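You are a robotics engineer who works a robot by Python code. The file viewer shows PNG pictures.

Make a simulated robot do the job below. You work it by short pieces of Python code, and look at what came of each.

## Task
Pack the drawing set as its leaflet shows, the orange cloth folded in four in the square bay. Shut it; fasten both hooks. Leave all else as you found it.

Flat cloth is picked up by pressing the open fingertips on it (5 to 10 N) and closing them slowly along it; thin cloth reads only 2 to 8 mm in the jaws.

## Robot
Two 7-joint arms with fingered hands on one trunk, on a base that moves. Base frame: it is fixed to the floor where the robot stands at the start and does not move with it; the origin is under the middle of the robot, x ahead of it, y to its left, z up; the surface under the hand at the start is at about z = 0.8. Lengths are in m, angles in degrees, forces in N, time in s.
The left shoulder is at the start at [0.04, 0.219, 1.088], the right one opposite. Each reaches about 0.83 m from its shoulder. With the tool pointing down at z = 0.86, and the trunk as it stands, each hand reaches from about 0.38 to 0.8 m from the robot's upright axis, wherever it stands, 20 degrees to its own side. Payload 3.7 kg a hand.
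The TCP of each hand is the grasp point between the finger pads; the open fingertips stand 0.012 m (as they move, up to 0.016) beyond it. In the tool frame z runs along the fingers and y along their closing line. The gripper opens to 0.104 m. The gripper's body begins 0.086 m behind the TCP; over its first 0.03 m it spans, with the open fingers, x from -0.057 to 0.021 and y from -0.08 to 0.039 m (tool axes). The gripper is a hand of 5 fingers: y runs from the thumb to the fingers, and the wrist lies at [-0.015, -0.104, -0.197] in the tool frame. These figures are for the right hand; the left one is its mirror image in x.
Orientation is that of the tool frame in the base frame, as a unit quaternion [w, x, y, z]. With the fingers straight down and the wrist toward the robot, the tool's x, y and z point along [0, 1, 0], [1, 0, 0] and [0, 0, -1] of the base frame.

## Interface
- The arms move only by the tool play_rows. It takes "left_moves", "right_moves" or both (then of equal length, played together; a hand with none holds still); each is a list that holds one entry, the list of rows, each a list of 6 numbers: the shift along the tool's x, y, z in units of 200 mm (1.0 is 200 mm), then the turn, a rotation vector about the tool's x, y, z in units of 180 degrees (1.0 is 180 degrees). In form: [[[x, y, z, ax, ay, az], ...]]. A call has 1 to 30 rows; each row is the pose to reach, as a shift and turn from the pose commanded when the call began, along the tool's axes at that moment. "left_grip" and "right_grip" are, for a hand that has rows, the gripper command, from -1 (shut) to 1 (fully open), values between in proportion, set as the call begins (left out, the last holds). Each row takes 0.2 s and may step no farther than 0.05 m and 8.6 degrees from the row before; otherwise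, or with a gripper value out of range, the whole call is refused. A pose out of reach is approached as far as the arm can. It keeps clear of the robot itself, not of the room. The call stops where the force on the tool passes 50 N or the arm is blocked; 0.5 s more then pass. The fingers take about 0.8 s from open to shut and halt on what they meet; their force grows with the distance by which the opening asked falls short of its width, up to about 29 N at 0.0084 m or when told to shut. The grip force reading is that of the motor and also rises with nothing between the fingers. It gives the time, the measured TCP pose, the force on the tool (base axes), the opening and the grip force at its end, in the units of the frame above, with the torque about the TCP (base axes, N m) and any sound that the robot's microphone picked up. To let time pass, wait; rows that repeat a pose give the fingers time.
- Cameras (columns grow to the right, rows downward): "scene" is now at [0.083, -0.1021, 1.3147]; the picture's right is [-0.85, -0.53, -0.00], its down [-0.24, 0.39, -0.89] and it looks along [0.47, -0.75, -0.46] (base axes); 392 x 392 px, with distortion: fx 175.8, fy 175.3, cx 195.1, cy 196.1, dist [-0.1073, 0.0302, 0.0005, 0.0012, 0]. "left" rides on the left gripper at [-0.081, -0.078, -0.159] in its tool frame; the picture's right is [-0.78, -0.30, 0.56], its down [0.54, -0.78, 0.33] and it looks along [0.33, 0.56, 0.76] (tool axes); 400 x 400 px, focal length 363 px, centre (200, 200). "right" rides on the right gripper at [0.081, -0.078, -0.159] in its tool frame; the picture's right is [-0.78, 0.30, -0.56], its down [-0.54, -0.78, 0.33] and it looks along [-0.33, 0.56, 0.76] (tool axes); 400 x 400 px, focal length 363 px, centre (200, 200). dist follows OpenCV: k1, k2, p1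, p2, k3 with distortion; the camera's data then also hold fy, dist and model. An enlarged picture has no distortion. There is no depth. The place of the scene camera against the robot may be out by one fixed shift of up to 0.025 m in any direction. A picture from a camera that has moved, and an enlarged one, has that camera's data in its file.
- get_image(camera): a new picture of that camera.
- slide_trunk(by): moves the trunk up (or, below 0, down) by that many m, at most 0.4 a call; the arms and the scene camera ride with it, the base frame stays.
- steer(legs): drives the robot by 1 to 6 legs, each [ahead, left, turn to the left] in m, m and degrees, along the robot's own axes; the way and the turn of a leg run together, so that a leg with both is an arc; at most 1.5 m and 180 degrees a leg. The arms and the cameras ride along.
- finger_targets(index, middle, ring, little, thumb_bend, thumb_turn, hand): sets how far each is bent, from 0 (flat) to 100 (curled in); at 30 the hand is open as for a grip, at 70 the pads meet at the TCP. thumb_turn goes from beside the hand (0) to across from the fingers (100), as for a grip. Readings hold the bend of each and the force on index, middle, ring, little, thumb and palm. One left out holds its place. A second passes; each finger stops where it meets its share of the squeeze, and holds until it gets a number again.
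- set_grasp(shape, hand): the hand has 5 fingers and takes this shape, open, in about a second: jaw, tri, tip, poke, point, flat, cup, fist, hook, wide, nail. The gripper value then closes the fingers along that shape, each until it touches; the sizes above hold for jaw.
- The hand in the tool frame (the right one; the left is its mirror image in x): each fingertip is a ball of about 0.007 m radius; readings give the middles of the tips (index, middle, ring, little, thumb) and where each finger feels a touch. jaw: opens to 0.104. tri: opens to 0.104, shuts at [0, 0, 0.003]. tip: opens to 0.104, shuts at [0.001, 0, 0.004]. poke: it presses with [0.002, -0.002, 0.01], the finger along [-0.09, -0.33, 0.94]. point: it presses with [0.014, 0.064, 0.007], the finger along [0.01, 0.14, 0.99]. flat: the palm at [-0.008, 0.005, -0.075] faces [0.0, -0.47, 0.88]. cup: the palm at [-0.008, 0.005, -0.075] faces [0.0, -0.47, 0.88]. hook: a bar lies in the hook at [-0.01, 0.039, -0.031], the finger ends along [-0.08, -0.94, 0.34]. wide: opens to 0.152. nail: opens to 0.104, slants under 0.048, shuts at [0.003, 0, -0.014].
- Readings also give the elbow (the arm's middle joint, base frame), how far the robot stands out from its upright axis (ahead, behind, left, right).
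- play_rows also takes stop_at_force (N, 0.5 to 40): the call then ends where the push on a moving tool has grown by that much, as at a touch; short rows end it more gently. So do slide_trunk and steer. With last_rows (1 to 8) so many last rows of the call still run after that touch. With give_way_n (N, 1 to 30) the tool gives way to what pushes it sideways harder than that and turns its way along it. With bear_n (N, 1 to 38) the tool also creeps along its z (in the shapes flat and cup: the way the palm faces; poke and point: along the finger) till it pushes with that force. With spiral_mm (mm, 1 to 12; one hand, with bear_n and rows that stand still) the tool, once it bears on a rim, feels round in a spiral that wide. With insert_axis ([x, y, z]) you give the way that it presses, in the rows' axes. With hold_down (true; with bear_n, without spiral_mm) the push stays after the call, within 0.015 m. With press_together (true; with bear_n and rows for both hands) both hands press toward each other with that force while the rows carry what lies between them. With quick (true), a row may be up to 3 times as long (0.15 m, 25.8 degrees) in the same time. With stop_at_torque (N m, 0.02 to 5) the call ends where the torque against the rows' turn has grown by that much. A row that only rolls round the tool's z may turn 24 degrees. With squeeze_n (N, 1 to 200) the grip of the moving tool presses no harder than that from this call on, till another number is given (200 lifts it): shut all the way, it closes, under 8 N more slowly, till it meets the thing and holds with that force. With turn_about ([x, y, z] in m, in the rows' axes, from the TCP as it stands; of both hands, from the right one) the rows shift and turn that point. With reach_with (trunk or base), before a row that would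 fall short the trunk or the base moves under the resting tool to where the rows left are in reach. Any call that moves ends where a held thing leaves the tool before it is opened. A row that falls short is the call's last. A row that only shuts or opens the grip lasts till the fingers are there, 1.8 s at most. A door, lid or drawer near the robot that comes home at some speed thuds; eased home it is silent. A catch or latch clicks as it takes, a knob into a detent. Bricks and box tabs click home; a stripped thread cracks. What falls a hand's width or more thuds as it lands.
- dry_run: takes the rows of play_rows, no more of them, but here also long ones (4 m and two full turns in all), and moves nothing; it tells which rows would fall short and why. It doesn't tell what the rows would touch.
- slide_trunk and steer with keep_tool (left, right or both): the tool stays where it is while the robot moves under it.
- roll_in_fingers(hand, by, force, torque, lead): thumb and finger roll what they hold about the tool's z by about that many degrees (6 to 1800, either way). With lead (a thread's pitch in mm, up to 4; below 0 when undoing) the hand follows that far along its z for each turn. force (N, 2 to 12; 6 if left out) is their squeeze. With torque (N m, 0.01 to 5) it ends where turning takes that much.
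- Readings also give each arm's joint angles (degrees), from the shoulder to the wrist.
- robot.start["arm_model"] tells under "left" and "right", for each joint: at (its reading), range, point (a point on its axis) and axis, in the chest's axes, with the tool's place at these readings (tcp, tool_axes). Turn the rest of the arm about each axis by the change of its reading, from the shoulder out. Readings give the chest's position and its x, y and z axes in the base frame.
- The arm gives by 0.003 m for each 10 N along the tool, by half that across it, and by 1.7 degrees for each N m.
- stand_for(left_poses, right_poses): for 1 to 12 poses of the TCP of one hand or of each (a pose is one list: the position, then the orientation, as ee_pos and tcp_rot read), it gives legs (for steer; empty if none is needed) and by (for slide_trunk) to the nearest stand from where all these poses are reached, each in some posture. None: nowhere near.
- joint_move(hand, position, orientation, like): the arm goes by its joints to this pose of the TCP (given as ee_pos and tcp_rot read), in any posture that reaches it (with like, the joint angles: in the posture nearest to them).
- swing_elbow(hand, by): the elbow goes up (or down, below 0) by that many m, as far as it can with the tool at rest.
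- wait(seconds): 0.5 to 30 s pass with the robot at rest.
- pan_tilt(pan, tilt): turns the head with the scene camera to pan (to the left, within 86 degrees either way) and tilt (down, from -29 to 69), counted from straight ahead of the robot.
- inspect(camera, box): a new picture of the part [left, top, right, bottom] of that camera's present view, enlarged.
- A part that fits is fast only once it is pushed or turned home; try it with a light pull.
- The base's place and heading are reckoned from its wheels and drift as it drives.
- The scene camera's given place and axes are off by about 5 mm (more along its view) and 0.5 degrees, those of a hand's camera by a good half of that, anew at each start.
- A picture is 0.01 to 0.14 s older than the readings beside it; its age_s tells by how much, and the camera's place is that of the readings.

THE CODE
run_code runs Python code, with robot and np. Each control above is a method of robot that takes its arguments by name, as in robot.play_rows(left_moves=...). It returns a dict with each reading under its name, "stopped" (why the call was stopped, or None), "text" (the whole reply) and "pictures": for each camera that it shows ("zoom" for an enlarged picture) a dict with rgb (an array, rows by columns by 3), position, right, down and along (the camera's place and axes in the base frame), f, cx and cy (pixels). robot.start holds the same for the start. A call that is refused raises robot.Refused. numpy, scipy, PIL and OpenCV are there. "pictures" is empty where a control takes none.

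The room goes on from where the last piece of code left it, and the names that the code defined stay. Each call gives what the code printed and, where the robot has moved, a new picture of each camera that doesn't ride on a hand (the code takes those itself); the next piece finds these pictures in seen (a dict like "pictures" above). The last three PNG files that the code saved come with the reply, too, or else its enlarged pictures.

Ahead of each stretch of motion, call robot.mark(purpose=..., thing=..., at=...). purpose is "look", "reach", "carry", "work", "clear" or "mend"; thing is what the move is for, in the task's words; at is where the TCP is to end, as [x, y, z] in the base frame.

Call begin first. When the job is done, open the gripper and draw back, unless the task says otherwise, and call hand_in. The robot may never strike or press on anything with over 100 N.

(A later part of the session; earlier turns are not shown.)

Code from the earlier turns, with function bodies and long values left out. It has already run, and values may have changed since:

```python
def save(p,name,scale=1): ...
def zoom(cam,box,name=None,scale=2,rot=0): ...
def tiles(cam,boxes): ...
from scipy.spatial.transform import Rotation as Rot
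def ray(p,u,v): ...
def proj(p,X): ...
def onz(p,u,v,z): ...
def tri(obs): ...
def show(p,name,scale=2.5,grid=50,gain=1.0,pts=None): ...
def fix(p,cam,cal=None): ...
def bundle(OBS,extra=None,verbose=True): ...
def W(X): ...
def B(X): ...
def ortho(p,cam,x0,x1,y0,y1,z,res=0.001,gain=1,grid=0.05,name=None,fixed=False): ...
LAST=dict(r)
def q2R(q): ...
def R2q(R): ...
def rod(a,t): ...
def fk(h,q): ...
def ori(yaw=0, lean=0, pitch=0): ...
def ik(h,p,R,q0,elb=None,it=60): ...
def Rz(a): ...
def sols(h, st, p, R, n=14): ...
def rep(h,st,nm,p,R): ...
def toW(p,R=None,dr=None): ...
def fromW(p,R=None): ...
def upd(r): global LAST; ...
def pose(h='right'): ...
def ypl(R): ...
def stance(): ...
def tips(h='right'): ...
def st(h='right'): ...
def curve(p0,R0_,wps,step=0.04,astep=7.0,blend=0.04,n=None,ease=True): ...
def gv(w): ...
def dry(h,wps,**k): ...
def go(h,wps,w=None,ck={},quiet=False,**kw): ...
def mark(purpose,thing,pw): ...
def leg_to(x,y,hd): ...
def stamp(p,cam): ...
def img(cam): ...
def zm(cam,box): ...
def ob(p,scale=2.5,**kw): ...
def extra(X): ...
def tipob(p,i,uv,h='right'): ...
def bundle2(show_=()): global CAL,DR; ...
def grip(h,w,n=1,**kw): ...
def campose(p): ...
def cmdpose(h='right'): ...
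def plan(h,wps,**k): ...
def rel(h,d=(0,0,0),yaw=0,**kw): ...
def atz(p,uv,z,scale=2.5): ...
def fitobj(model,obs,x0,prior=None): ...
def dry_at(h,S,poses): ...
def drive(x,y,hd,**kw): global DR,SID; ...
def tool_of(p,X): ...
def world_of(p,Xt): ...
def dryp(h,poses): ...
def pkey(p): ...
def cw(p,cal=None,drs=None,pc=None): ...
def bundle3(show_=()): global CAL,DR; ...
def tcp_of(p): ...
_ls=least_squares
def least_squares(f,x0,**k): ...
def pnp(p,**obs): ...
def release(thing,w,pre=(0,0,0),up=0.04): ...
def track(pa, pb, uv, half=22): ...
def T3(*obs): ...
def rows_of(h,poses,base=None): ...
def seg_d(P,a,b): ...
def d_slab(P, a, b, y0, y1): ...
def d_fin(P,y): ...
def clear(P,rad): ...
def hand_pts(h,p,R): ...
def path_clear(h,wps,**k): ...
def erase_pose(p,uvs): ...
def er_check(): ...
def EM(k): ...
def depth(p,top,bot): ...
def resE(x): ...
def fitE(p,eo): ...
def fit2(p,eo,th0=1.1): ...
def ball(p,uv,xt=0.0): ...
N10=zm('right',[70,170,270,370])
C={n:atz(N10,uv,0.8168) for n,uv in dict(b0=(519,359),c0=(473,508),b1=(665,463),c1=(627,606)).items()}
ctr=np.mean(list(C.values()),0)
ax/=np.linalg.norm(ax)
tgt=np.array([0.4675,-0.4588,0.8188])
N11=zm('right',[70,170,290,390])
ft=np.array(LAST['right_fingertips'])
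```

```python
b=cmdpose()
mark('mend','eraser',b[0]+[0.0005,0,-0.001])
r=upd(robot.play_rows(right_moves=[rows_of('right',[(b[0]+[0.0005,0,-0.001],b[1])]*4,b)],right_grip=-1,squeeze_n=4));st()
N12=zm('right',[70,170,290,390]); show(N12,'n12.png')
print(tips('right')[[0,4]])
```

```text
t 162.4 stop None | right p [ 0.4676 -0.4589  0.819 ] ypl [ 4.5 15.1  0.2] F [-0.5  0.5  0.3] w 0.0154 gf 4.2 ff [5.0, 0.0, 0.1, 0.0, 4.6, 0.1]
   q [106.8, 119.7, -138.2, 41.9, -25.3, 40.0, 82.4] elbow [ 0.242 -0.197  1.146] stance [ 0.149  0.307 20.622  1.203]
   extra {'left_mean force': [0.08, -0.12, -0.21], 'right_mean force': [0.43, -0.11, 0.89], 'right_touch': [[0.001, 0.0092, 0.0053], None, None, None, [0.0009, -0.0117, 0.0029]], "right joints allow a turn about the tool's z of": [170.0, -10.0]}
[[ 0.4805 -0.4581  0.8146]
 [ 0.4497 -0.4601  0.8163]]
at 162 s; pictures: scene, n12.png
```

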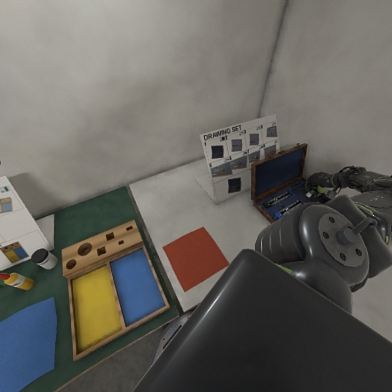

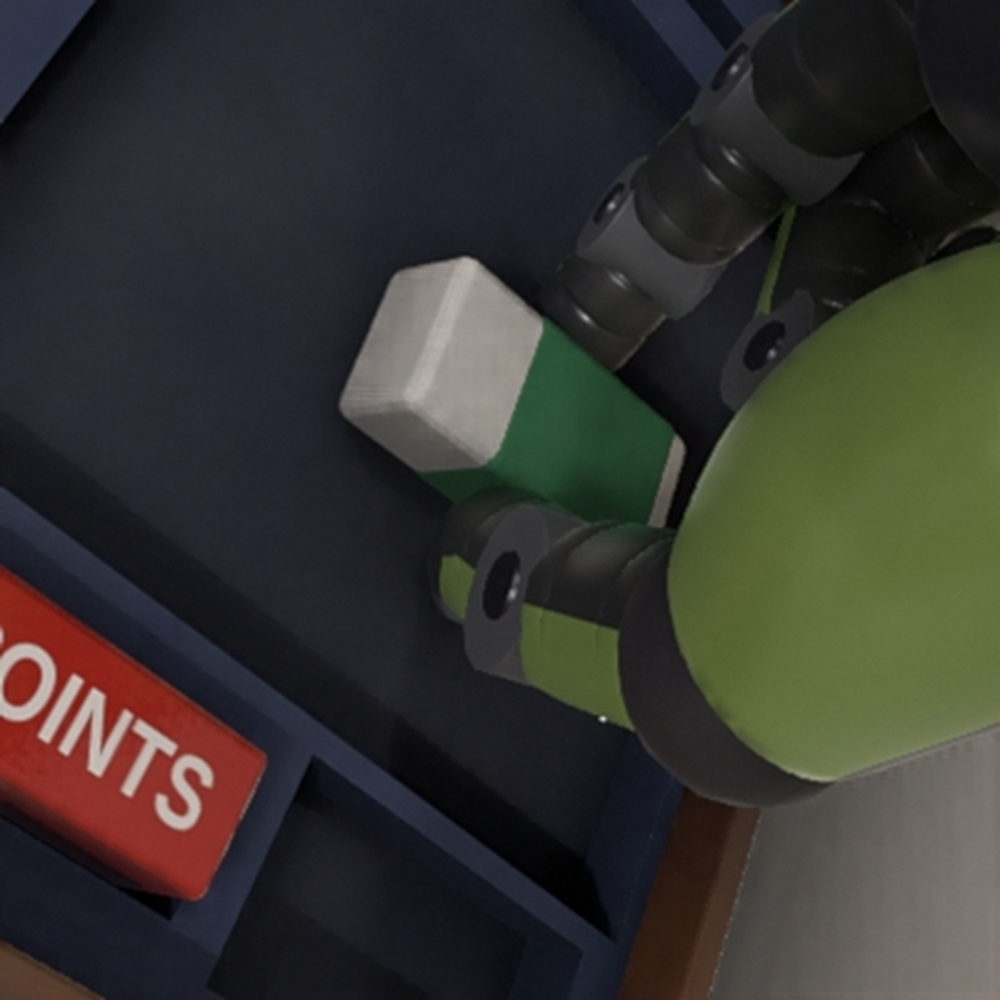

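```python
pnp(N12,er_bl=(312,756),er_br=(583,951),er_fl=(207,987),bay_fr=(615,941))
C={n:atz(N12,uv,0.8168) for n,uv in dict(b0=(543,319),c0=(495,456),b1=(674,433)).items()};print(C)
ay=(C['b0']-C['b1']);ay/=np.linalg.norm(ay);yaw=np.degrees(np.arctan2(-ay[0],ay[1]));print('yaw',yaw, 'floor FL',atz(N12,(340,408),0.8055),atz(N12,(395,273),0.8055))
ctr=(C['b0']+C['c0'])/2-ay*0.008;ctr[2]=0.8109;print('ctr',ctr)
tp,tR=tcp_of(N12);print(tp)
Re=Rz(yaw)
EC_t=tR.T@(ctr-tp);ER_t=tR.T@Re;print(EC_t)
ft=np.array(LAST['right_fingertips']);print('balls',world_of(N12,ft[0])-ctr,world_of(N12,ft[4])-ctr)
def er_geom(p,R):
    c=p+R@EC_t;M=R@ER_t
    o={}
    for nm,v in dict(FBl=(-1,1,-1),FBr=(-1,-1,-1),BBl=(1,1,-1),BBr=(1,-1,-1),BT=(1,0,1)).items(): o[nm]=(c+M@(np.array(v)*[0.00965,0.0215,0.0059])).round(4)
    o['idx']=(p+R@ft[0]).round(4);o['th']=(p+R@ft[4]).round(4);return o
def er_target(tilt,xbb,zbb,y=-0.4718):
    M=Rot.from_euler('y',tilt,degrees=True).as_matrix()
    c=np.array([xbb,y,zbb])-M@np.array([0.00965,0,-0.0059]);R=M@ER_t.T
    return c-R@EC_t,R
for tilt,x,z in [(18,0.4165,0.8115),(20,0.4165,0.811),(15,0.417,0.8125)]:
    p,R=er_target(tilt,x,z);print(tilt,p,ypl(R),er_geom(p,R))
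```

```text
pnp [-1.3  0.5 -1.9] [ 0.11  0.07 -0.01] rms 0.86
{'b0': array([ 0.4747, -0.4504,  0.8168]), 'c0': array([ 0.4565, -0.4522,  0.8168]), 'b1': array([ 0.4769, -0.4772,  0.8168])}
yaw 4.794239425789882 floor FL [ 0.4541 -0.438   0.8055] [ 0.4721 -0.4361  0.8055]
ctr [ 0.4663 -0.4593  0.8109]
[ 0.4672 -0.4597  0.8175]
[ 0.0022 -0.0009  0.0063]
balls [0.0138 0.0005 0.0022] [-0.0171 -0.0015  0.004 ]
18 [ 0.412  -0.4723  0.8261] [  4.5553  14.1893 -18.7042] {'FBl': array([ 0.3981, -0.4503,  0.8175]), 'FBr': array([ 0.3981, -0.4933,  0.8175]), 'BBl': array([ 0.4165, -0.4503,  0.8115]), 'BBr': array([ 0.4165, -0.4933,  0.8115]), 'BT': array([ 0.4201, -0.4718,  0.8227]), 'idx': array([ 0.4229, -0.4725,  0.8179]), 'th': array([ 0.3941, -0.4719,  0.8292])}
20 [ 0.4125 -0.4723  0.8258] [  5.0562  14.0217 -20.7591] {'FBl': array([ 0.3984, -0.4503,  0.8176]), 'FBr': array([ 0.3984, -0.4933,  0.8176]), 'BBl': array([ 0.4165, -0.4503,  0.811 ]), 'BBr': array([ 0.4165, -0.4933,  0.811 ]), 'BT': array([ 0.4205, -0.4718,  0.8221]), 'idx': array([ 0.4231, -0.4725,  0.8172]), 'th': array([ 0.3947, -0.4719,  0.8295])}
15 [ 0.4118 -0.4723  0.8269] [  3.7925  14.4077 -15.6165] {'FBl': array([ 0.3984, -0.4503,  0.8175]), 'FBr': array([ 0.3984, -0.4933,  0.8175]), 'BBl': array([ 0.417 , -0.4503,  0.8125]), 'BBr': array([ 0.417 , -0.4933,  0.8125]), 'BT': array([ 0.4201, -0.4718,  0.8239]), 'idx': array([ 0.4231, -0.4725,  0.8193]), 'th': array([ 0.3937, -0.4719,  0.829 ])}
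at 162 s; pictures: none, as the robot has not moved
```

```python
p,R=er_target(13,0.4176,0.8155);print(p,ypl(R),er_geom(p,R))
b=cmdpose()
wps=[(b[0]+[0,0,0.018],None),(p+[0.008,0.001,0.011],R),(p+[0,0,0.008],R),(p+[0,0,0.0035],R)]
mark('mend','eraser',p)
if dry('right',wps,step=0.015,blend=0.008,astep=4) and path_clear('right',wps)>0.008:
    go('right',wps,ck=dict(step=0.015,blend=0.008,astep=4))
N13=zm('right',[70,170,290,390]); show(N13,'n13.png')
```

```text
[ 0.4119 -0.4723  0.8297] [  3.2774  14.531  -13.5549] {'FBl': array([ 0.3988, -0.4503,  0.8198]), 'FBr': array([ 0.3988, -0.4933,  0.8198]), 'BBl': array([ 0.4176, -0.4503,  0.8155]), 'BBr': array([ 0.4176, -0.4933,  0.8155]), 'BT': array([ 0.4203, -0.4718,  0.827 ]), 'idx': array([ 0.4234, -0.4725,  0.8225]), 'th': array([ 0.3937, -0.4719,  0.8312])}
8 rows: every row is in reach
{'back': 0.446, 'right': 0.018, 'sheet': 0.127, 'fin': 0.156, 'lid': 0.048}
t 164.5 stop None | right p [ 0.4106 -0.4731  0.832 ] ypl [  3.3  14.3 -13.7] F [-0.3  0.3 -0.1] w 0.0144 gf 4.0 ff [4.5, 0.0, 0.0, 0.0, 4.2, 0.0]
   q [88.9, 116.5, -137.3, 45.3, -26.3, 38.4, 94.6] elbow [ 0.247 -0.203  1.191] stance [ 0.149  0.307 20.622  1.203]
   extra {'right_touch': [[-0.0003, 0.0083, 0.0036], None, None, None, [-0.0002, -0.0128, 0.0029]], "right joints allow a turn about the tool's z of": [160.0, -10.0]}
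at 165 s; pictures: scene, n13.png
```

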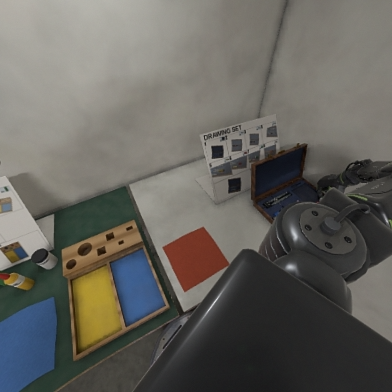

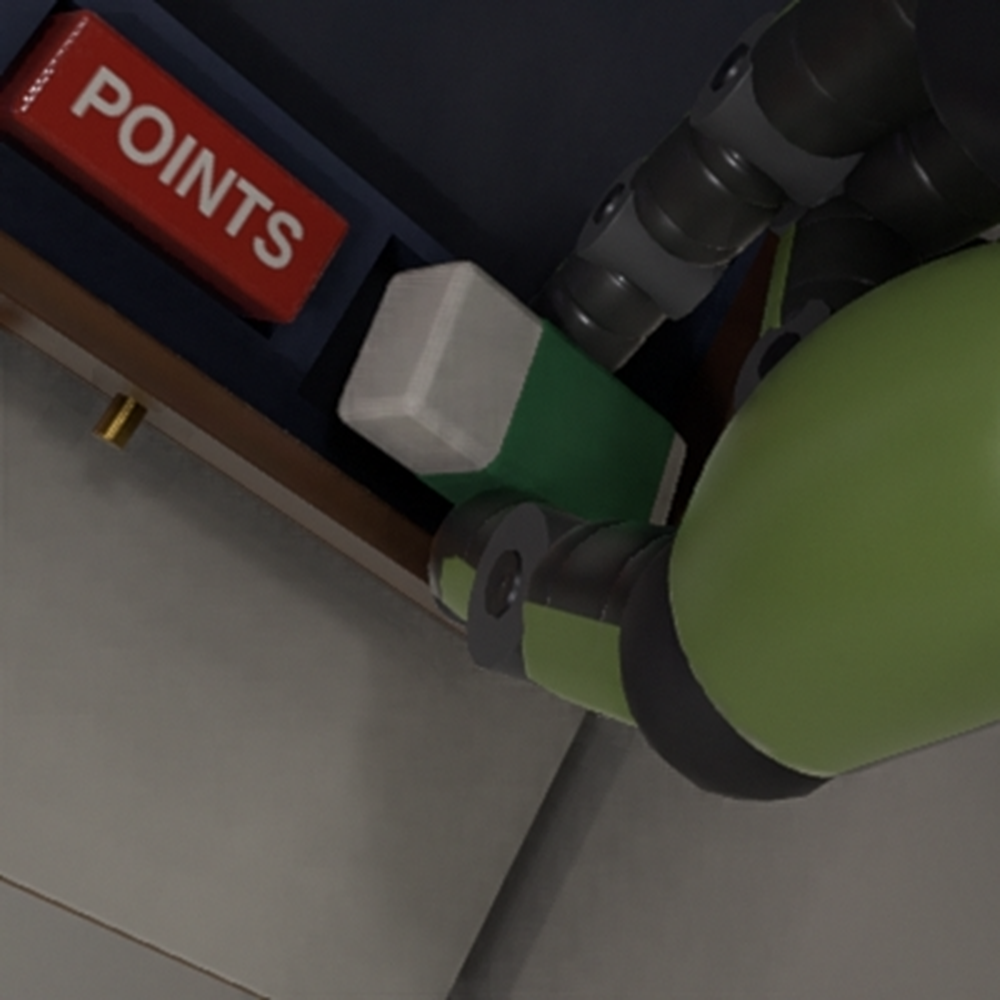

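```python
show(N13,'n13g.png',gain=2.2)
Z=zm('right',[110,200,200,290]); show(Z,'z.png',gain=2.2)
print(N13['rgb'].shape)
```

```text
(400, 400, 3)
at 165 s; pictures: n13g.png, z.png
```

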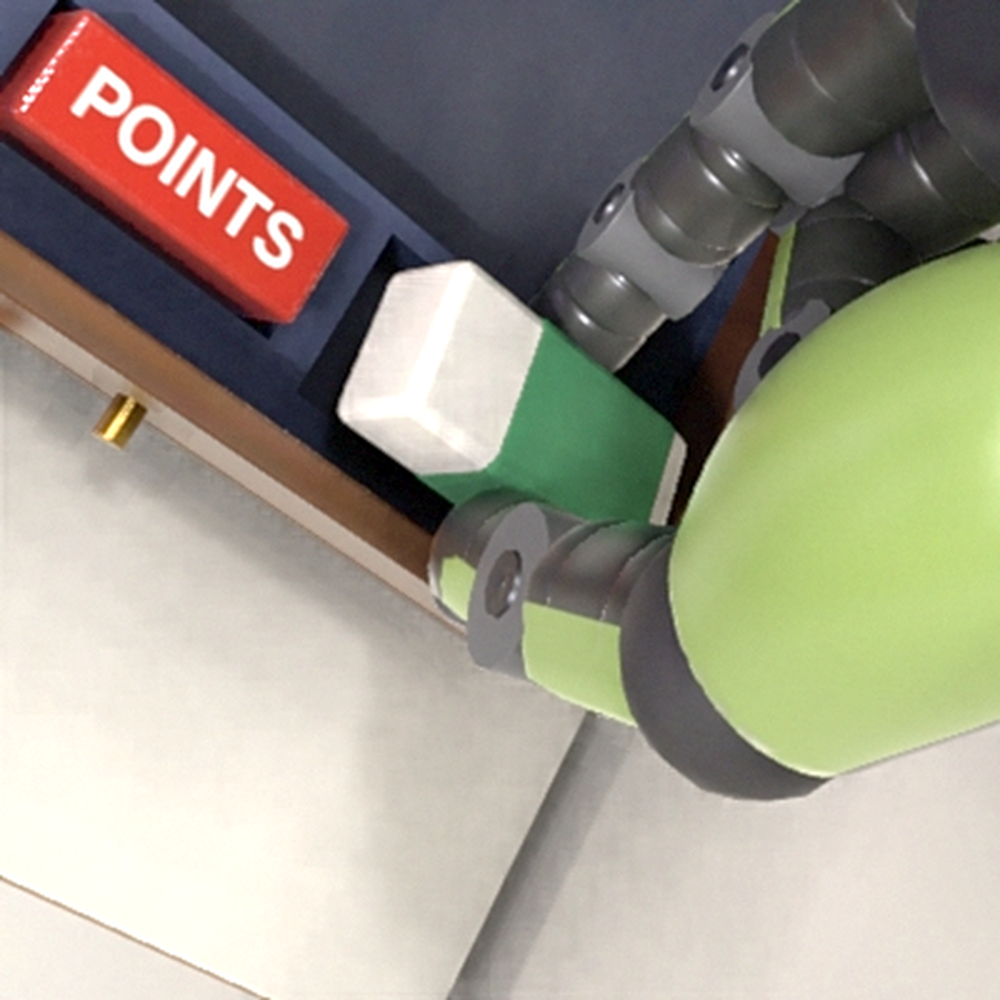

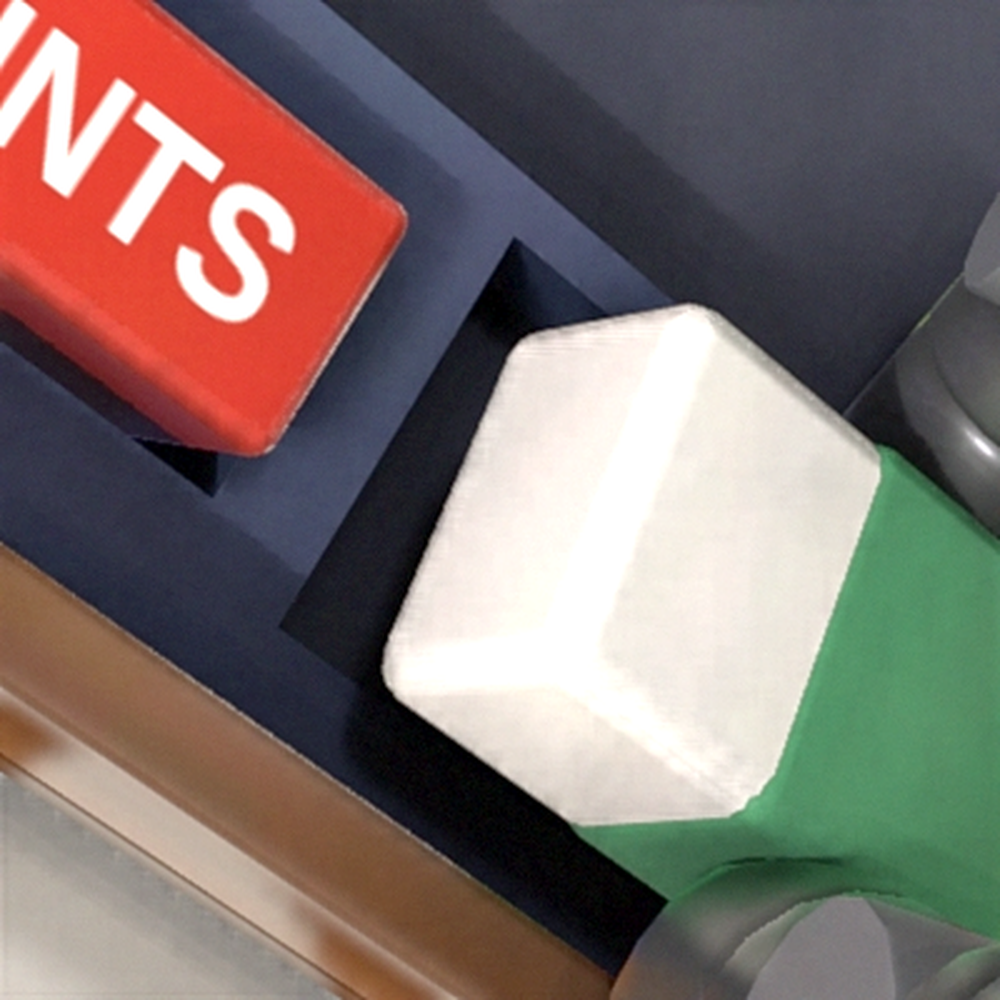

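```python
pnp(N13,er_bl=(392,235),er_fl=(296,394),pts_fr=(269,339),pin2=(110,437))
# model points in the eraser frame from N12
F12=dict(b0=((543,319),0.8168),c0=((495,456),0.8168),b1=((674,433),0.8168),FL=((340,408),0.8058),BL=((395,273),0.8058),SB=((421,473),0.8055),TB=((468,257),0.8165))
MP={n:Re.T@(atz(N12,uv,z)-ctr) for n,(uv,z) in F12.items()};print({k:(v*1000).round(1) for k,v in MP.items()})
def er_fit(P):
    uv={n:np.array(track(N12,P,F12[n][0])) for n in F12};print({n:(uv[n]-F12[n][0]).round(1) for n in uv})
    tp,tR=tcp_of(P);c0_=tp+tR@EC_t;M0=tR@ER_t;q=cw(P)
    def res(x):
        M=Rot.from_rotvec(x[3:]).as_matrix()@M0;c=c0_+x[:3]
        return np.r_[x[:3]/0.0007,x[3:]/np.radians(4),np.concatenate([(proj(q,c+M@MP[n])-uv[n]/2.5)/0.5 for n in uv])]
    s=_ls(res,np.zeros(6),x_scale=0.001,loss='soft_l1');M=Rot.from_rotvec(s.x[3:]).as_matrix()@M0;c=c0_+s.x[:3]
    print('shift',(s.x[:3]*1000).round(1),np.degrees(s.x[3:]).round(1),'euler xyz',Rot.from_matrix(M).as_euler('xyz',degrees=True).round(1),'tcp',tp)
    o={nm:(c+M@(np.array(v)*[0.00965,0.0215,0.0059])).round(4) for nm,v in dict(FBl=(-1,1,-1),FBr=(-1,-1,-1),BBl=(1,1,-1),BBr=(1,-1,-1)).items()};print(o)
    print('thumb',world_of(P,np.array(LAST['right_fingertips'][4])),'index',world_of(P,np.array(LAST['right_fingertips'][0])))
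    return c,M
cE,ME=er_fit(N13);print(cmdpose()[0])
```

```text
pnp [0.1 0.9 0.2] [ 0.04 -0.06  0.03] rms 1.36
{'b0': array([9.1, 8.2, 5.9]), 'c0': array([-9.1,  7.8,  5.9]), 'b1': array([  9.1, -18.7,   5.9]), 'FL': array([-10.5,  22.4,  -5.1]), 'BL': array([ 7.6, 22.8, -5.1]), 'SB': array([-10.8,   8.1,  -5.4]), 'TB': array([ 9. , 21.6,  5.6])}
{'b0': array([-0.7,  2.9]), 'c0': array([-3.3,  7.1]), 'b1': array([ 0.9, -1.3]), 'FL': array([-1.7,  5.8]), 'BL': array([-1.7,  3.3]), 'SB': array([-0.9,  3.1]), 'TB': array([-3.2,  3.5])}
shift [-0.2 -0.   0.1] [ 0.1 -1.8  1.3] euler xyz [ 0.3 11.7  1.3] tcp [ 0.4097 -0.4725  0.8317]
{'FBl': array([ 0.396 , -0.4507,  0.8218]), 'FBr': array([ 0.397 , -0.4937,  0.8215]), 'BBl': array([ 0.4149, -0.4503,  0.8179]), 'BBr': array([ 0.4159, -0.4933,  0.8176])}
thumb [ 0.393  -0.4738  0.833 ] index [ 0.4212 -0.4726  0.8244]
[ 0.4115 -0.472   0.8335]
at 165 s; pictures: scene
```

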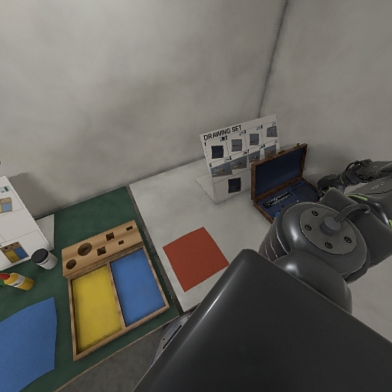

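```python
b=cmdpose()
tgt=b[0]+[0.0026,-0.0003,-0.0018];Rt=Rz(-1.2)@Rot.from_euler('y',1.0,degrees=True).as_matrix()@b[1]
mark('mend','eraser',tgt)
r=upd(robot.play_rows(right_moves=[rows_of('right',[(b[0]+[0.002,-0.0002,-0.0006],Rt),(tgt,Rt)],b)]));st()
N14=zm('right',[70,170,290,390]); show(N14,'n14.png',gain=1.8)
REF13=dict(er_bl=(392,235),er_fl=(296,394),pts_fr=(269,339),pin2=(110,437))
o={n:track(N13,N14,uv) for n,uv in REF13.items()};print(o)
pnp(N14,**o);cE,ME=er_fit(N14)
```

```text
t 165.7 stop None | right p [ 0.415  -0.472   0.8317] ypl [  2.4  14.4 -14.5] F [-1.3 -1.   1.6] w 0.0141 gf 3.9 ff [3.9, 0.0, 0.0, 0.1, 5.7, 0.0]
   q [88.4, 115.3, -138.2, 45.0, -26.3, 37.6, 96.6] elbow [ 0.252 -0.202  1.191] stance [ 0.149  0.307 20.622  1.203]
   extra {'right_touch': [[0.0002, 0.0077, 0.0045], None, None, None, [0.0006, -0.0143, 0.0061]], "right joints allow a turn about the tool's z of": [160.0, -10.0]}
{'er_bl': (np.float64(352.0), np.float64(236.44577749073505)), 'er_fl': (np.float64(281.5542818829417), np.float64(428.3628580123186)), 'pts_fr': (np.float64(254.43047819286585), np.float64(369.43983310461044)), 'pin2': (np.float64(92.68606454133987), np.float64(474.49032118998))}
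pnp [-0.9  0.2  0.6] [-0.15 -0.44 -0.97] rms 6.37
{'b0': array([-2.6,  6.1]), 'c0': array([-3.2, 12.4]), 'b1': array([ 2. , -1.5]), 'FL': array([-2.1, 12.9]), 'BL': array([-2.7,  7.8]), 'SB': array([-1.3,  7.2]), 'TB': array([-4. ,  8.8])}
shift [-0.5 -0.2  0.2] [ 0.4 -2.6  2.4] euler xyz [ 0.4 11.3  0.5] tcp [ 0.4126 -0.4733  0.8318]
{'FBl': array([ 0.399 , -0.4515,  0.822 ]), 'FBr': array([ 0.3993, -0.4945,  0.8217]), 'BBl': array([ 0.4179, -0.4513,  0.8183]), 'BBr': array([ 0.4182, -0.4943,  0.818 ])}
thumb [ 0.3947 -0.4733  0.833 ] index [ 0.4241 -0.4739  0.8244]
at 166 s; pictures: scene, n14.png
```

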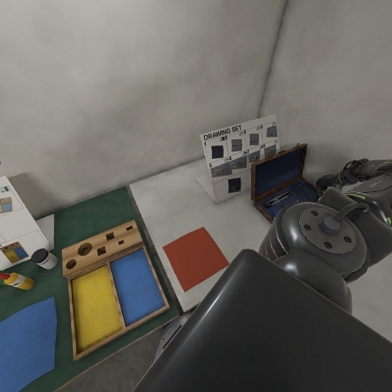

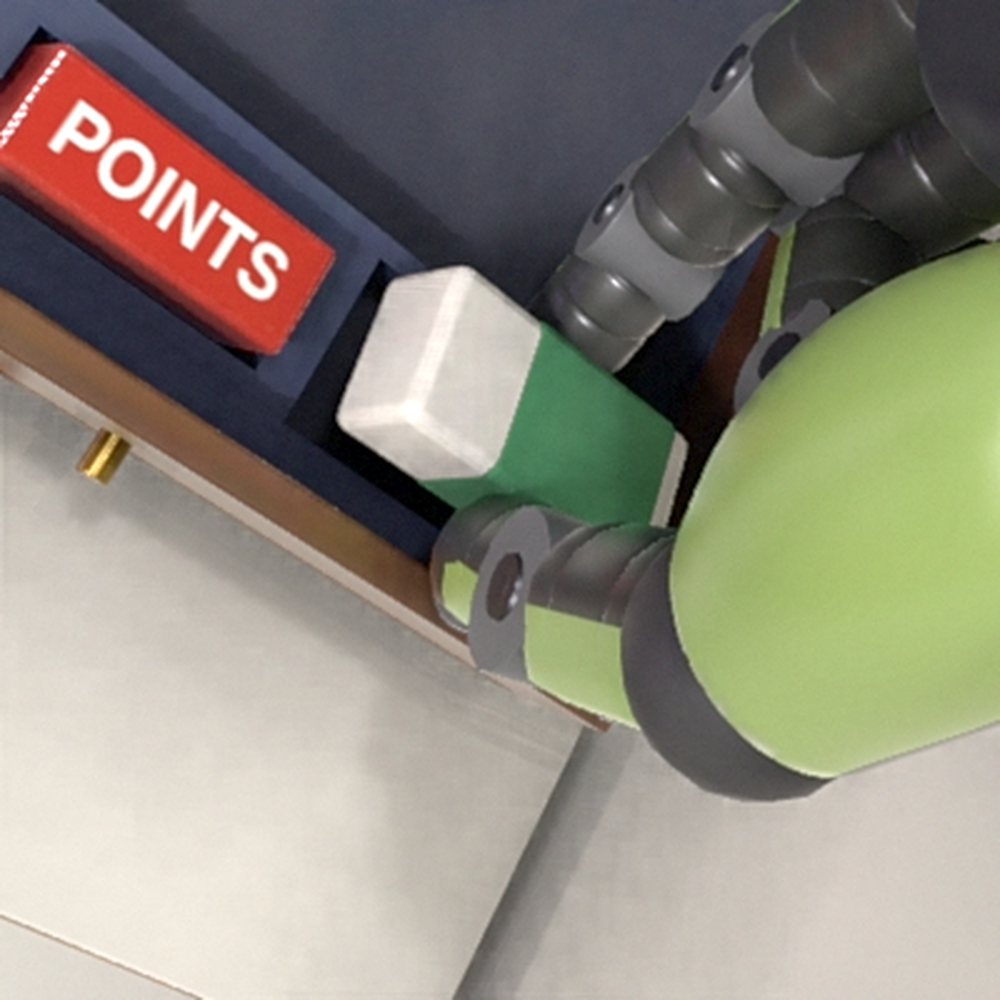

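```python
REF14=dict(er_bl=(382,259),er_fl=(281,427),pts_fr=(254.5,369.5),pin2=(92.7,474.5))
pnp(N14,**REF14);cE,ME=er_fit(N14);print(cmdpose()[0])
print('wall top inner/outer',atz(N14,(200,430),0.823),atz(N14,(420,566),0.823),atz(N14,(200,483),0.823),atz(N14,(430,620),0.823))
```

```text
pnp [-0.7 -0.3 -0.5] [-0.02  0.05 -0.02] rms 1.89
{'b0': array([-2.6,  6.1]), 'c0': array([-3.2, 12.4]), 'b1': array([ 2. , -1.5]), 'FL': array([-2.1, 12.9]), 'BL': array([-2.7,  7.8]), 'SB': array([-1.3,  7.2]), 'TB': array([-4. ,  8.8])}
shift [-0.5 -0.1  0.2] [ 0.4 -2.6  2.4] euler xyz [ 0.5 11.8  1.5] tcp [ 0.4136 -0.4729  0.8301]
{'FBl': array([ 0.3995, -0.4512,  0.8205]), 'FBr': array([ 0.4005, -0.4942,  0.8201]), 'BBl': array([ 0.4183, -0.4507,  0.8165]), 'BBr': array([ 0.4194, -0.4937,  0.8161])}
thumb [ 0.3956 -0.4731  0.8315] index [ 0.425  -0.4733  0.8226]
[ 0.4141 -0.4725  0.8318]
wall top inner/outer [ 0.3895 -0.4354  0.823 ] [ 0.3904 -0.4691  0.823 ] [ 0.385  -0.4387  0.823 ] [ 0.3859 -0.4741  0.823 ]
at 166 s; pictures: scene
```

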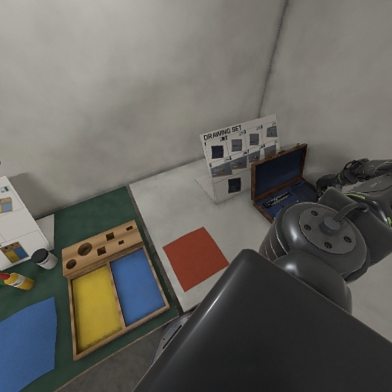

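```python
b=cmdpose()
tgt=b[0]+[-0.0008,0.0003,0.0014]
mark('mend','eraser',tgt)
r=upd(robot.play_rows(right_moves=[rows_of('right',[(tgt,b[1])],b)]));st()
N15=zm('right',[70,170,290,390]); show(N15,'n15.png',gain=1.8)
o={n:track(N14,N15,uv) for n,uv in REF14.items()};print({k:np.round(v,1) for k,v in o.items()})
pnp(N15,**o);cE,ME=er_fit(N15)
```

```text
t 166.4 stop None | right p [ 0.4147 -0.4718  0.8322] ypl [  2.5  14.3 -14.5] F [ 0.2 -0.7 -0.9] w 0.0137 gf 4.2 ff [4.0, 0.0, 0.0, 0.1, 4.1, 0.0]
   q [87.9, 115.5, -137.8, 45.5, -26.3, 37.4, 96.6] elbow [ 0.253 -0.202  1.196] stance [ 0.149  0.307 20.622  1.203]
   extra {'right_touch': [[-0.0002, 0.0087, 0.005], None, None, None, [0.0005, -0.0115, 0.0034]], "right joints allow a turn about the tool's z of": [160.0, -10.0]}
{'er_bl': array([382.4, 249.1]), 'er_fl': array([281.8, 424.8]), 'pts_fr': array([254.4, 367.9]), 'pin2': array([ 92.9, 474.4])}
pnp [-0.4 -1.1 -1.9] [-0.04  0.   -0.25] rms 2.43
{'b0': array([-1.4, -5.8]), 'c0': array([-2., -2.]), 'b1': array([-1.3, -5.2]), 'FL': array([-0.7, -3.1]), 'BL': array([-2.2, -3. ]), 'SB': array([-1.5, -5.4]), 'TB': array([-2. , -4.9])}
shift [ 0.4  0.4 -0.1] [ 0.2 -0.3  0.4] euler xyz [ 0.4 14.  -0.7] tcp [ 0.4133 -0.4737  0.8291]
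{'FBl': array([ 0.4007, -0.451 ,  0.8195]), 'FBr': array([ 0.4001, -0.494 ,  0.8193]), 'BBl': array([ 0.4195, -0.4513,  0.8149]), 'BBr': array([ 0.4188, -0.4943,  0.8146])}
thumb [ 0.3962 -0.4734  0.8297] index [ 0.4255 -0.4745  0.8206]
at 166 s; pictures: scene, n15.png
```

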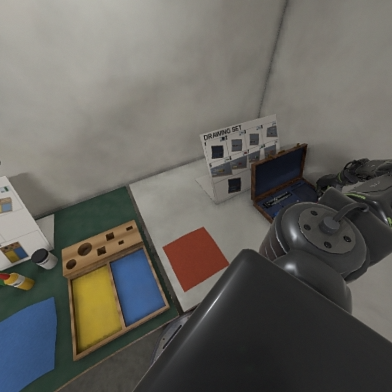

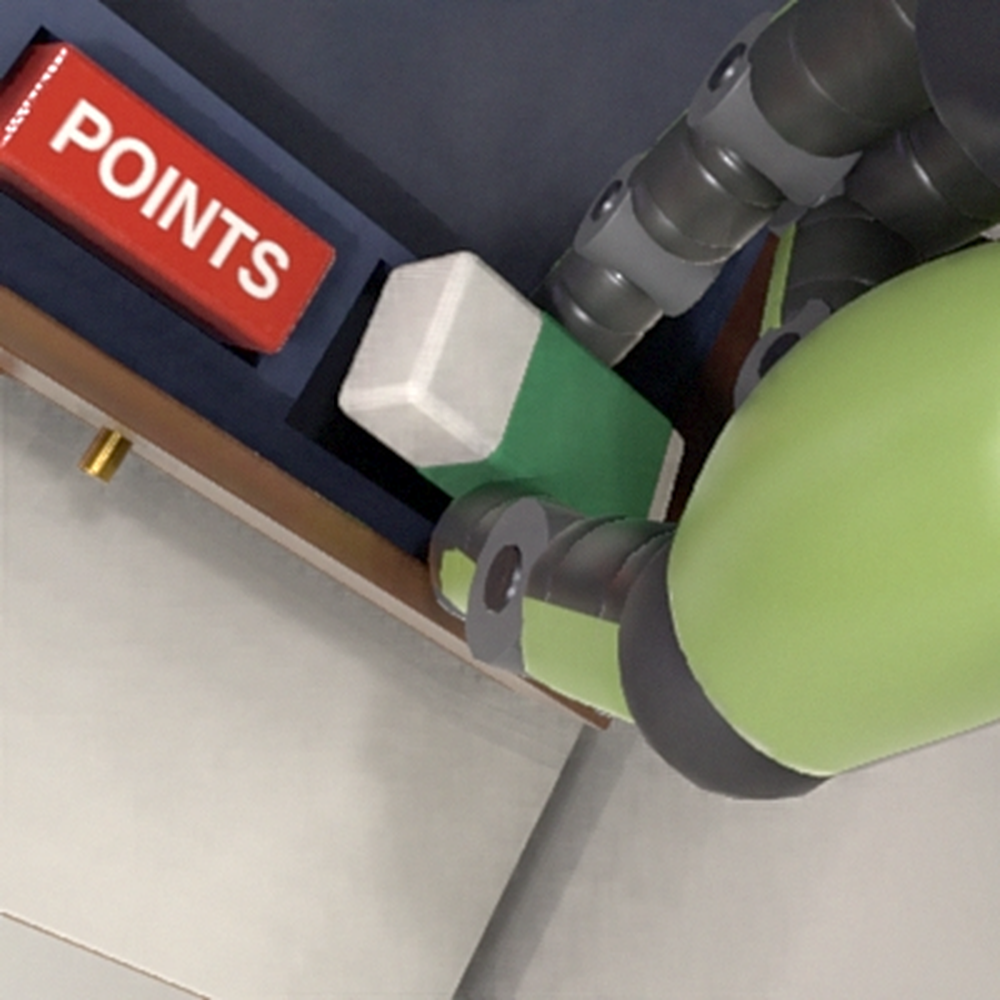

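```python
pnp(N15,er_bl=(382,257.5),er_fl=(281.5,425.5),pts_fr=(254.4,368),pts_bl=(42,28));cE,ME=er_fit(N15)
print('wall inner',atz(N15,(200,429),0.823),atz(N15,(420,565),0.823))
print('bay front edge',atz(N15,(100,0),0.8142),atz(N15,(415,255),0.8142))
Z=zm('right',[120,210,190,280]); show(Z,'z.png',gain=2.2)
```

```text
pnp [-0.4 -0.5 -0.6] [-0.    0.05 -0.08] rms 1.87
{'b0': array([-1.4, -5.8]), 'c0': array([-2., -2.]), 'b1': array([-1.3, -5.2]), 'FL': array([-0.7, -3.1]), 'BL': array([-2.2, -3. ]), 'SB': array([-1.5, -5.4]), 'TB': array([-2. , -4.9])}
shift [ 0.4  0.4 -0.1] [ 0.2 -0.3  0.4] euler xyz [ 0.4 14.  -0.6] tcp [ 0.4134 -0.4729  0.8304]
{'FBl': array([ 0.4008, -0.4503,  0.8208]), 'FBr': array([ 0.4003, -0.4933,  0.8205]), 'BBl': array([ 0.4195, -0.4505,  0.8161]), 'BBr': array([ 0.419 , -0.4934,  0.8158])}
thumb [ 0.3963 -0.4727  0.831 ] index [ 0.4257 -0.4737  0.8218]
wall inner [ 0.3895 -0.4355  0.823 ] [ 0.3904 -0.4692  0.823 ]
bay front edge [ 0.4218 -0.4031  0.8142] [ 0.4218 -0.4526  0.8142]
at 166 s; pictures: z.png
```

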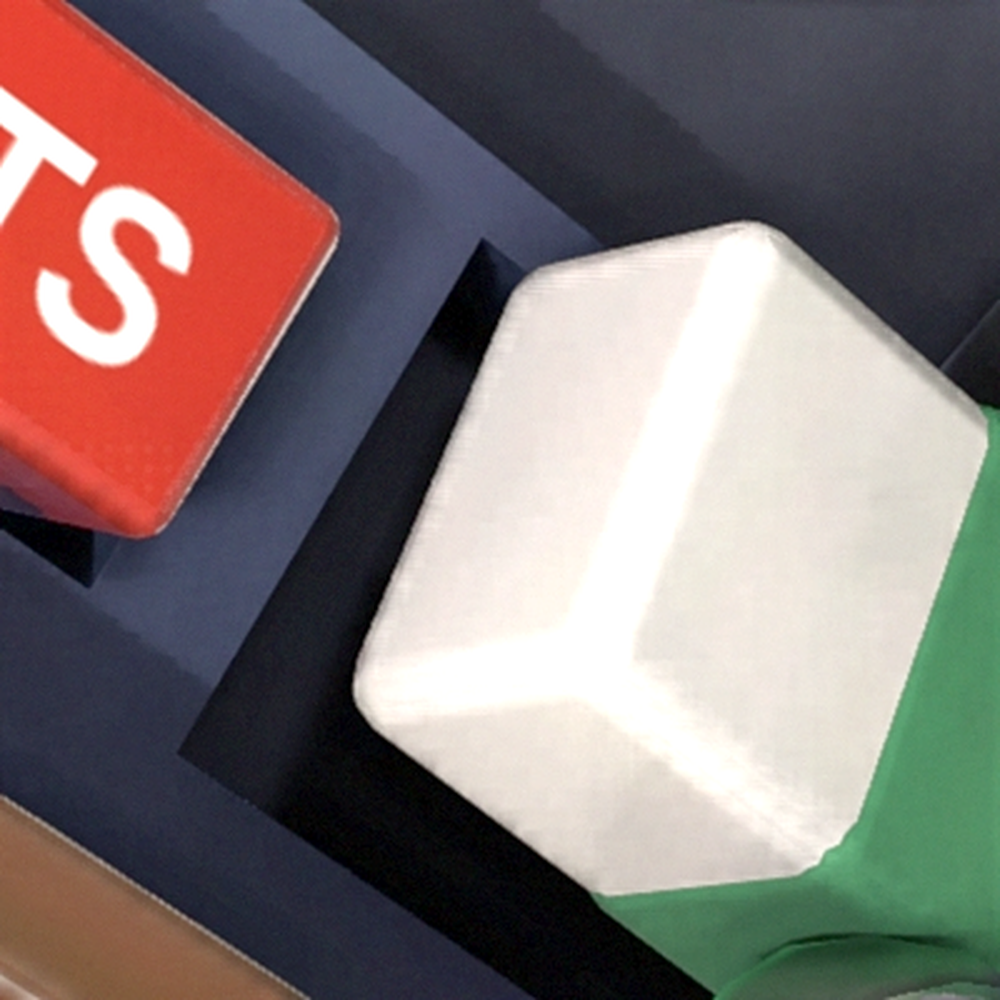

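```python
b=cmdpose()
tgt=b[0]+[-0.0012,0.0,0.0006]
mark('mend','eraser',tgt)
r=upd(robot.play_rows(right_moves=[rows_of('right',[(tgt,b[1])],b)]));st()
N16=zm('right',[70,170,290,390]); show(N16,'n16.png',gain=1.8)
REF15=dict(er_fl=(281.5,425.5),pts_fr=(254.4,368),pts_bl=(42,28))
o={n:np.array(track(N15,N16,uv)) for n,uv in REF15.items()};o['er_bl']=np.array([382,257.5])+o['pts_fr']-REF15['pts_fr'];print({k:np.round(v,1) for k,v in o.items()})
pnp(N16,**o);cE,ME=er_fit(N16)
```

```text
t 166.9 stop None | right p [ 0.414  -0.4717  0.8327] ypl [  2.5  14.3 -14.5] F [ 0.4 -0.4 -0.6] w 0.0137 gf 3.8 ff [4.0, 0.0, 0.1, 0.0, 4.0, 0.0]
   q [87.4, 115.6, -137.3, 45.8, -26.3, 37.4, 96.7] elbow [ 0.252 -0.202  1.193] stance [ 0.149  0.307 20.622  1.203]
   extra {'right_touch': [[0.0006, 0.0087, 0.0051], None, None, None, [0.0017, -0.0103, 0.0027]], "right joints allow a turn about the tool's z of": [160.0, -10.0]}
{'er_fl': array([277.2, 420.9]), 'pts_fr': array([249.6, 363.7]), 'pts_bl': array([39., 28.]), 'er_bl': array([377.2, 253.2])}
pnp [ 0.3 -0.5  0.2] [-0.05 -0.02 -0.09] rms 1.96
{'b0': array([-1.3, -8.2]), 'c0': array([-3.7, -5.8]), 'b1': array([-2.3, -4. ]), 'FL': array([-1.2, -6.8]), 'BL': array([-0.1, -7.1]), 'SB': array([-2.1, -7.8]), 'TB': array([-1.3, -7.8])}
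shift [ 0.5  0.5 -0.2] [ 0.1 -0.3 -0.3] euler xyz [ 0.2 13.8 -1.5] tcp [ 0.4129 -0.4727  0.8321]
{'FBl': array([ 0.4008, -0.4498,  0.8223]), 'FBr': array([ 0.3996, -0.4928,  0.8222]), 'BBl': array([ 0.4195, -0.4503,  0.8177]), 'BBr': array([ 0.4183, -0.4933,  0.8176])}
thumb [ 0.3958 -0.4724  0.8327] index [ 0.4251 -0.4735  0.8236]
at 167 s; pictures: scene, n16.png
```

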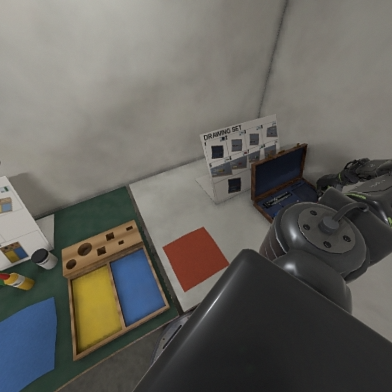

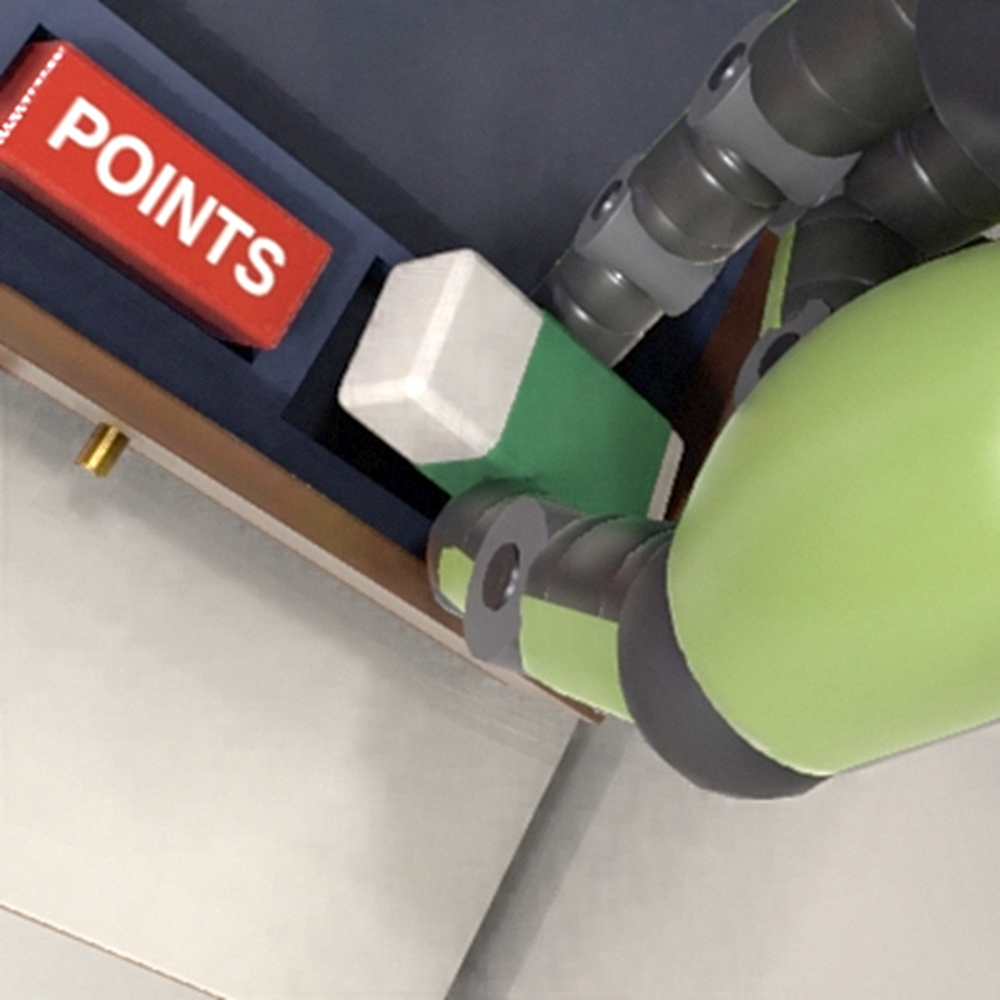

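```python
b=cmdpose()
tgt=b[0]+[-0.001,-0.0003,-0.0003]
mark('mend','eraser',tgt)
r=upd(robot.play_rows(right_moves=[rows_of('right',[(tgt,Rz(1.5)@b[1])],b)]));st()
N17=zm('right',[70,170,290,390]); show(N17,'n17.png',gain=1.8)
o={n:np.array(track(N15,N17,uv)) for n,uv in dict(er_fl=(281.5,425.5),pts_fr=(254.4,368),pin2=(92.9,474)).items()};o.pop('pin2');o['er_bl']=np.array([382,257.5])+o['pts_fr']-REF15['pts_fr'];print({k:np.round(v,1) for k,v in o.items()})
pnp(N17,**o);cE,ME=er_fit(N17)
bb=(cE+ME@np.array([0.00965,0,-0.0059]));print('BB',bb)
yawE=Rot.from_matrix(ME).as_euler('xyz',degrees=True)[2]
if 0.4171<bb[0]<0.4185 and abs(yawE-0.3)<1.6 and abs(cE[1]+0.4721)<0.0009 and LAST['right_finger forces'][4]<4.8:
    release('eraser',0.024)
    N18=zm('right',[70,170,290,390]); show(N18,'n18.png',gain=1.8)
```

```text
t 167.5 stop None | right p [ 0.4119 -0.4722  0.8314] ypl [  3.9  14.3 -14.5] F [ 0.1 -0.2  0.7] w 0.0137 gf 4.2 ff [4.2, 0.0, 0.1, 0.0, 4.6, 0.0]
   q [89.2, 115.7, -138.1, 44.4, -26.3, 38.9, 94.6] elbow [ 0.25  -0.2    1.192] stance [ 0.149  0.307 20.622  1.203]
   extra {'right_touch': [[0.0008, 0.0092, 0.0053], None, None, None, [0.0013, -0.0115, 0.0041]], "right joints allow a turn about the tool's z of": [160.0, -10.0]}
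{'er_fl': array([289.3, 399.7]), 'pts_fr': array([262. , 341.8]), 'er_bl': array([389.6, 231.3])}
pnp [-0.8 -1.2 -1.5] [-0.04  0.07 -0.14] rms 2.31
{'b0': array([-0.9, -7.1]), 'c0': array([-4.1, -4.4]), 'b1': array([-2.3, -4.2]), 'FL': array([-0.7, -7.3]), 'BL': array([-0.2, -7.4]), 'SB': array([-0.8, -7.4]), 'TB': array([-1.2, -8.4])}
shift [ 0.5  0.5 -0.2] [ 0.1 -0.3 -0.3] euler xyz [ 0.3 14.  -0.1] tcp [ 0.4111 -0.4739  0.8299]
{'FBl': array([ 0.3984, -0.4513,  0.8203]), 'FBr': array([ 0.3983, -0.4943,  0.82  ]), 'BBl': array([ 0.4171, -0.4514,  0.8156]), 'BBr': array([ 0.417 , -0.4944,  0.8154])}
thumb [ 0.394  -0.4741  0.8305] index [ 0.4234 -0.4745  0.8214]
BB [ 0.4171 -0.4729  0.8155]
at 167 s; pictures: scene, n17.png
```

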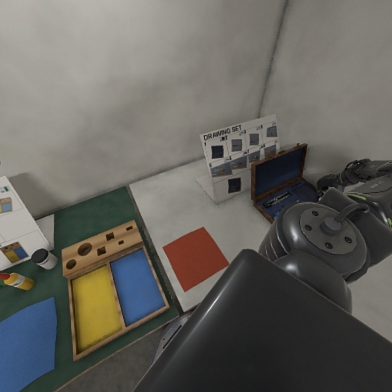

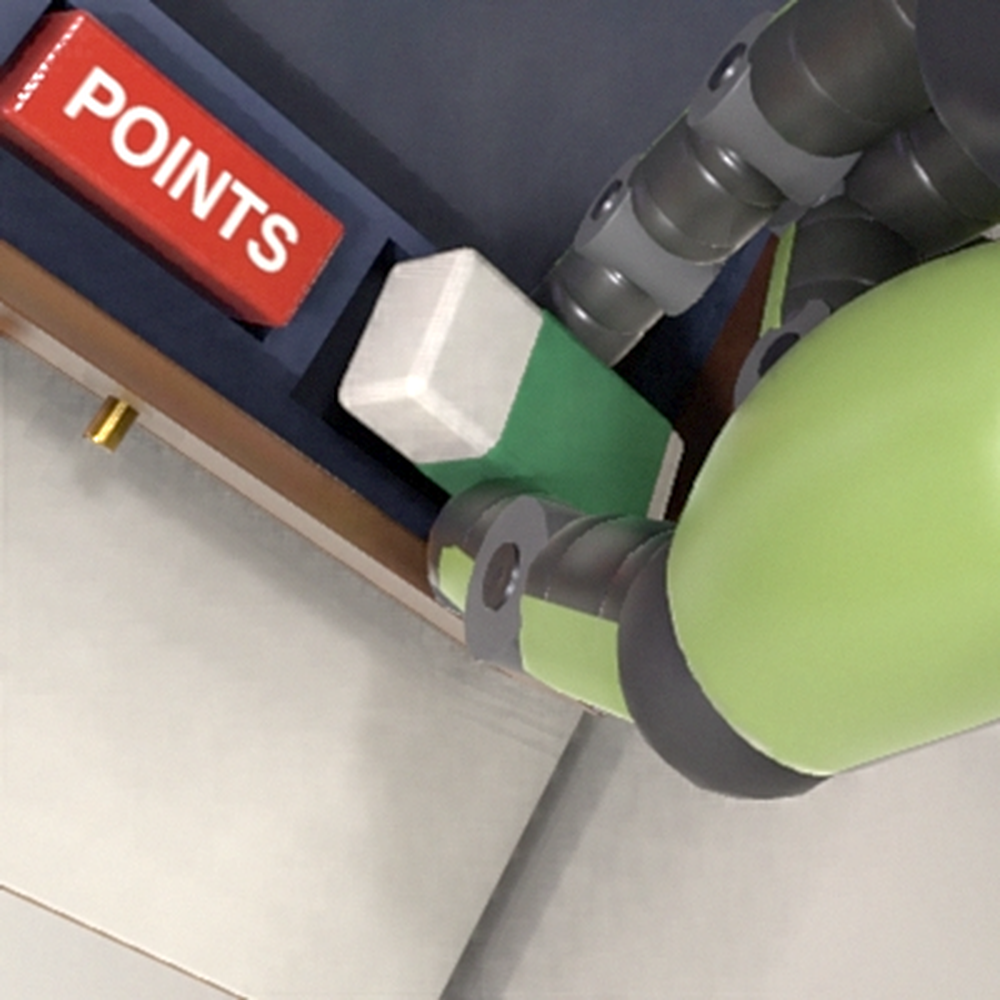

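```python
pnp(N17,er_bl=(389,240),er_fl=(289.5,400),pts_fr=(262,342));cE,ME=er_fit(N17)
print('wall inner',atz(N17,(200,379),0.823),atz(N17,(420,537),0.823))
Z=zm('right',[120,205,190,275]); show(Z,'z.png',gain=2.2)
```

```text
pnp [-1.  -0.5 -0.4] [-0.03  0.08 -0.01] rms 1.83
{'b0': array([-0.9, -7.1]), 'c0': array([-4.1, -4.4]), 'b1': array([-2.3, -4.2]), 'FL': array([-0.7, -7.3]), 'BL': array([-0.2, -7.4]), 'SB': array([-0.8, -7.4]), 'TB': array([-1.2, -8.4])}
shift [ 0.5  0.6 -0.2] [ 0.1 -0.3 -0.3] euler xyz [ 0.3 14.   0. ] tcp [ 0.4112 -0.4731  0.831 ]
{'FBl': array([ 0.3984, -0.4505,  0.8214]), 'FBr': array([ 0.3984, -0.4935,  0.8211]), 'BBl': array([ 0.4171, -0.4505,  0.8167]), 'BBr': array([ 0.4171, -0.4935,  0.8165])}
thumb [ 0.3941 -0.4733  0.8316] index [ 0.4234 -0.4736  0.8225]
wall inner [ 0.3906 -0.4334  0.823 ] [ 0.3907 -0.4684  0.823 ]
at 167 s; pictures: z.png
```

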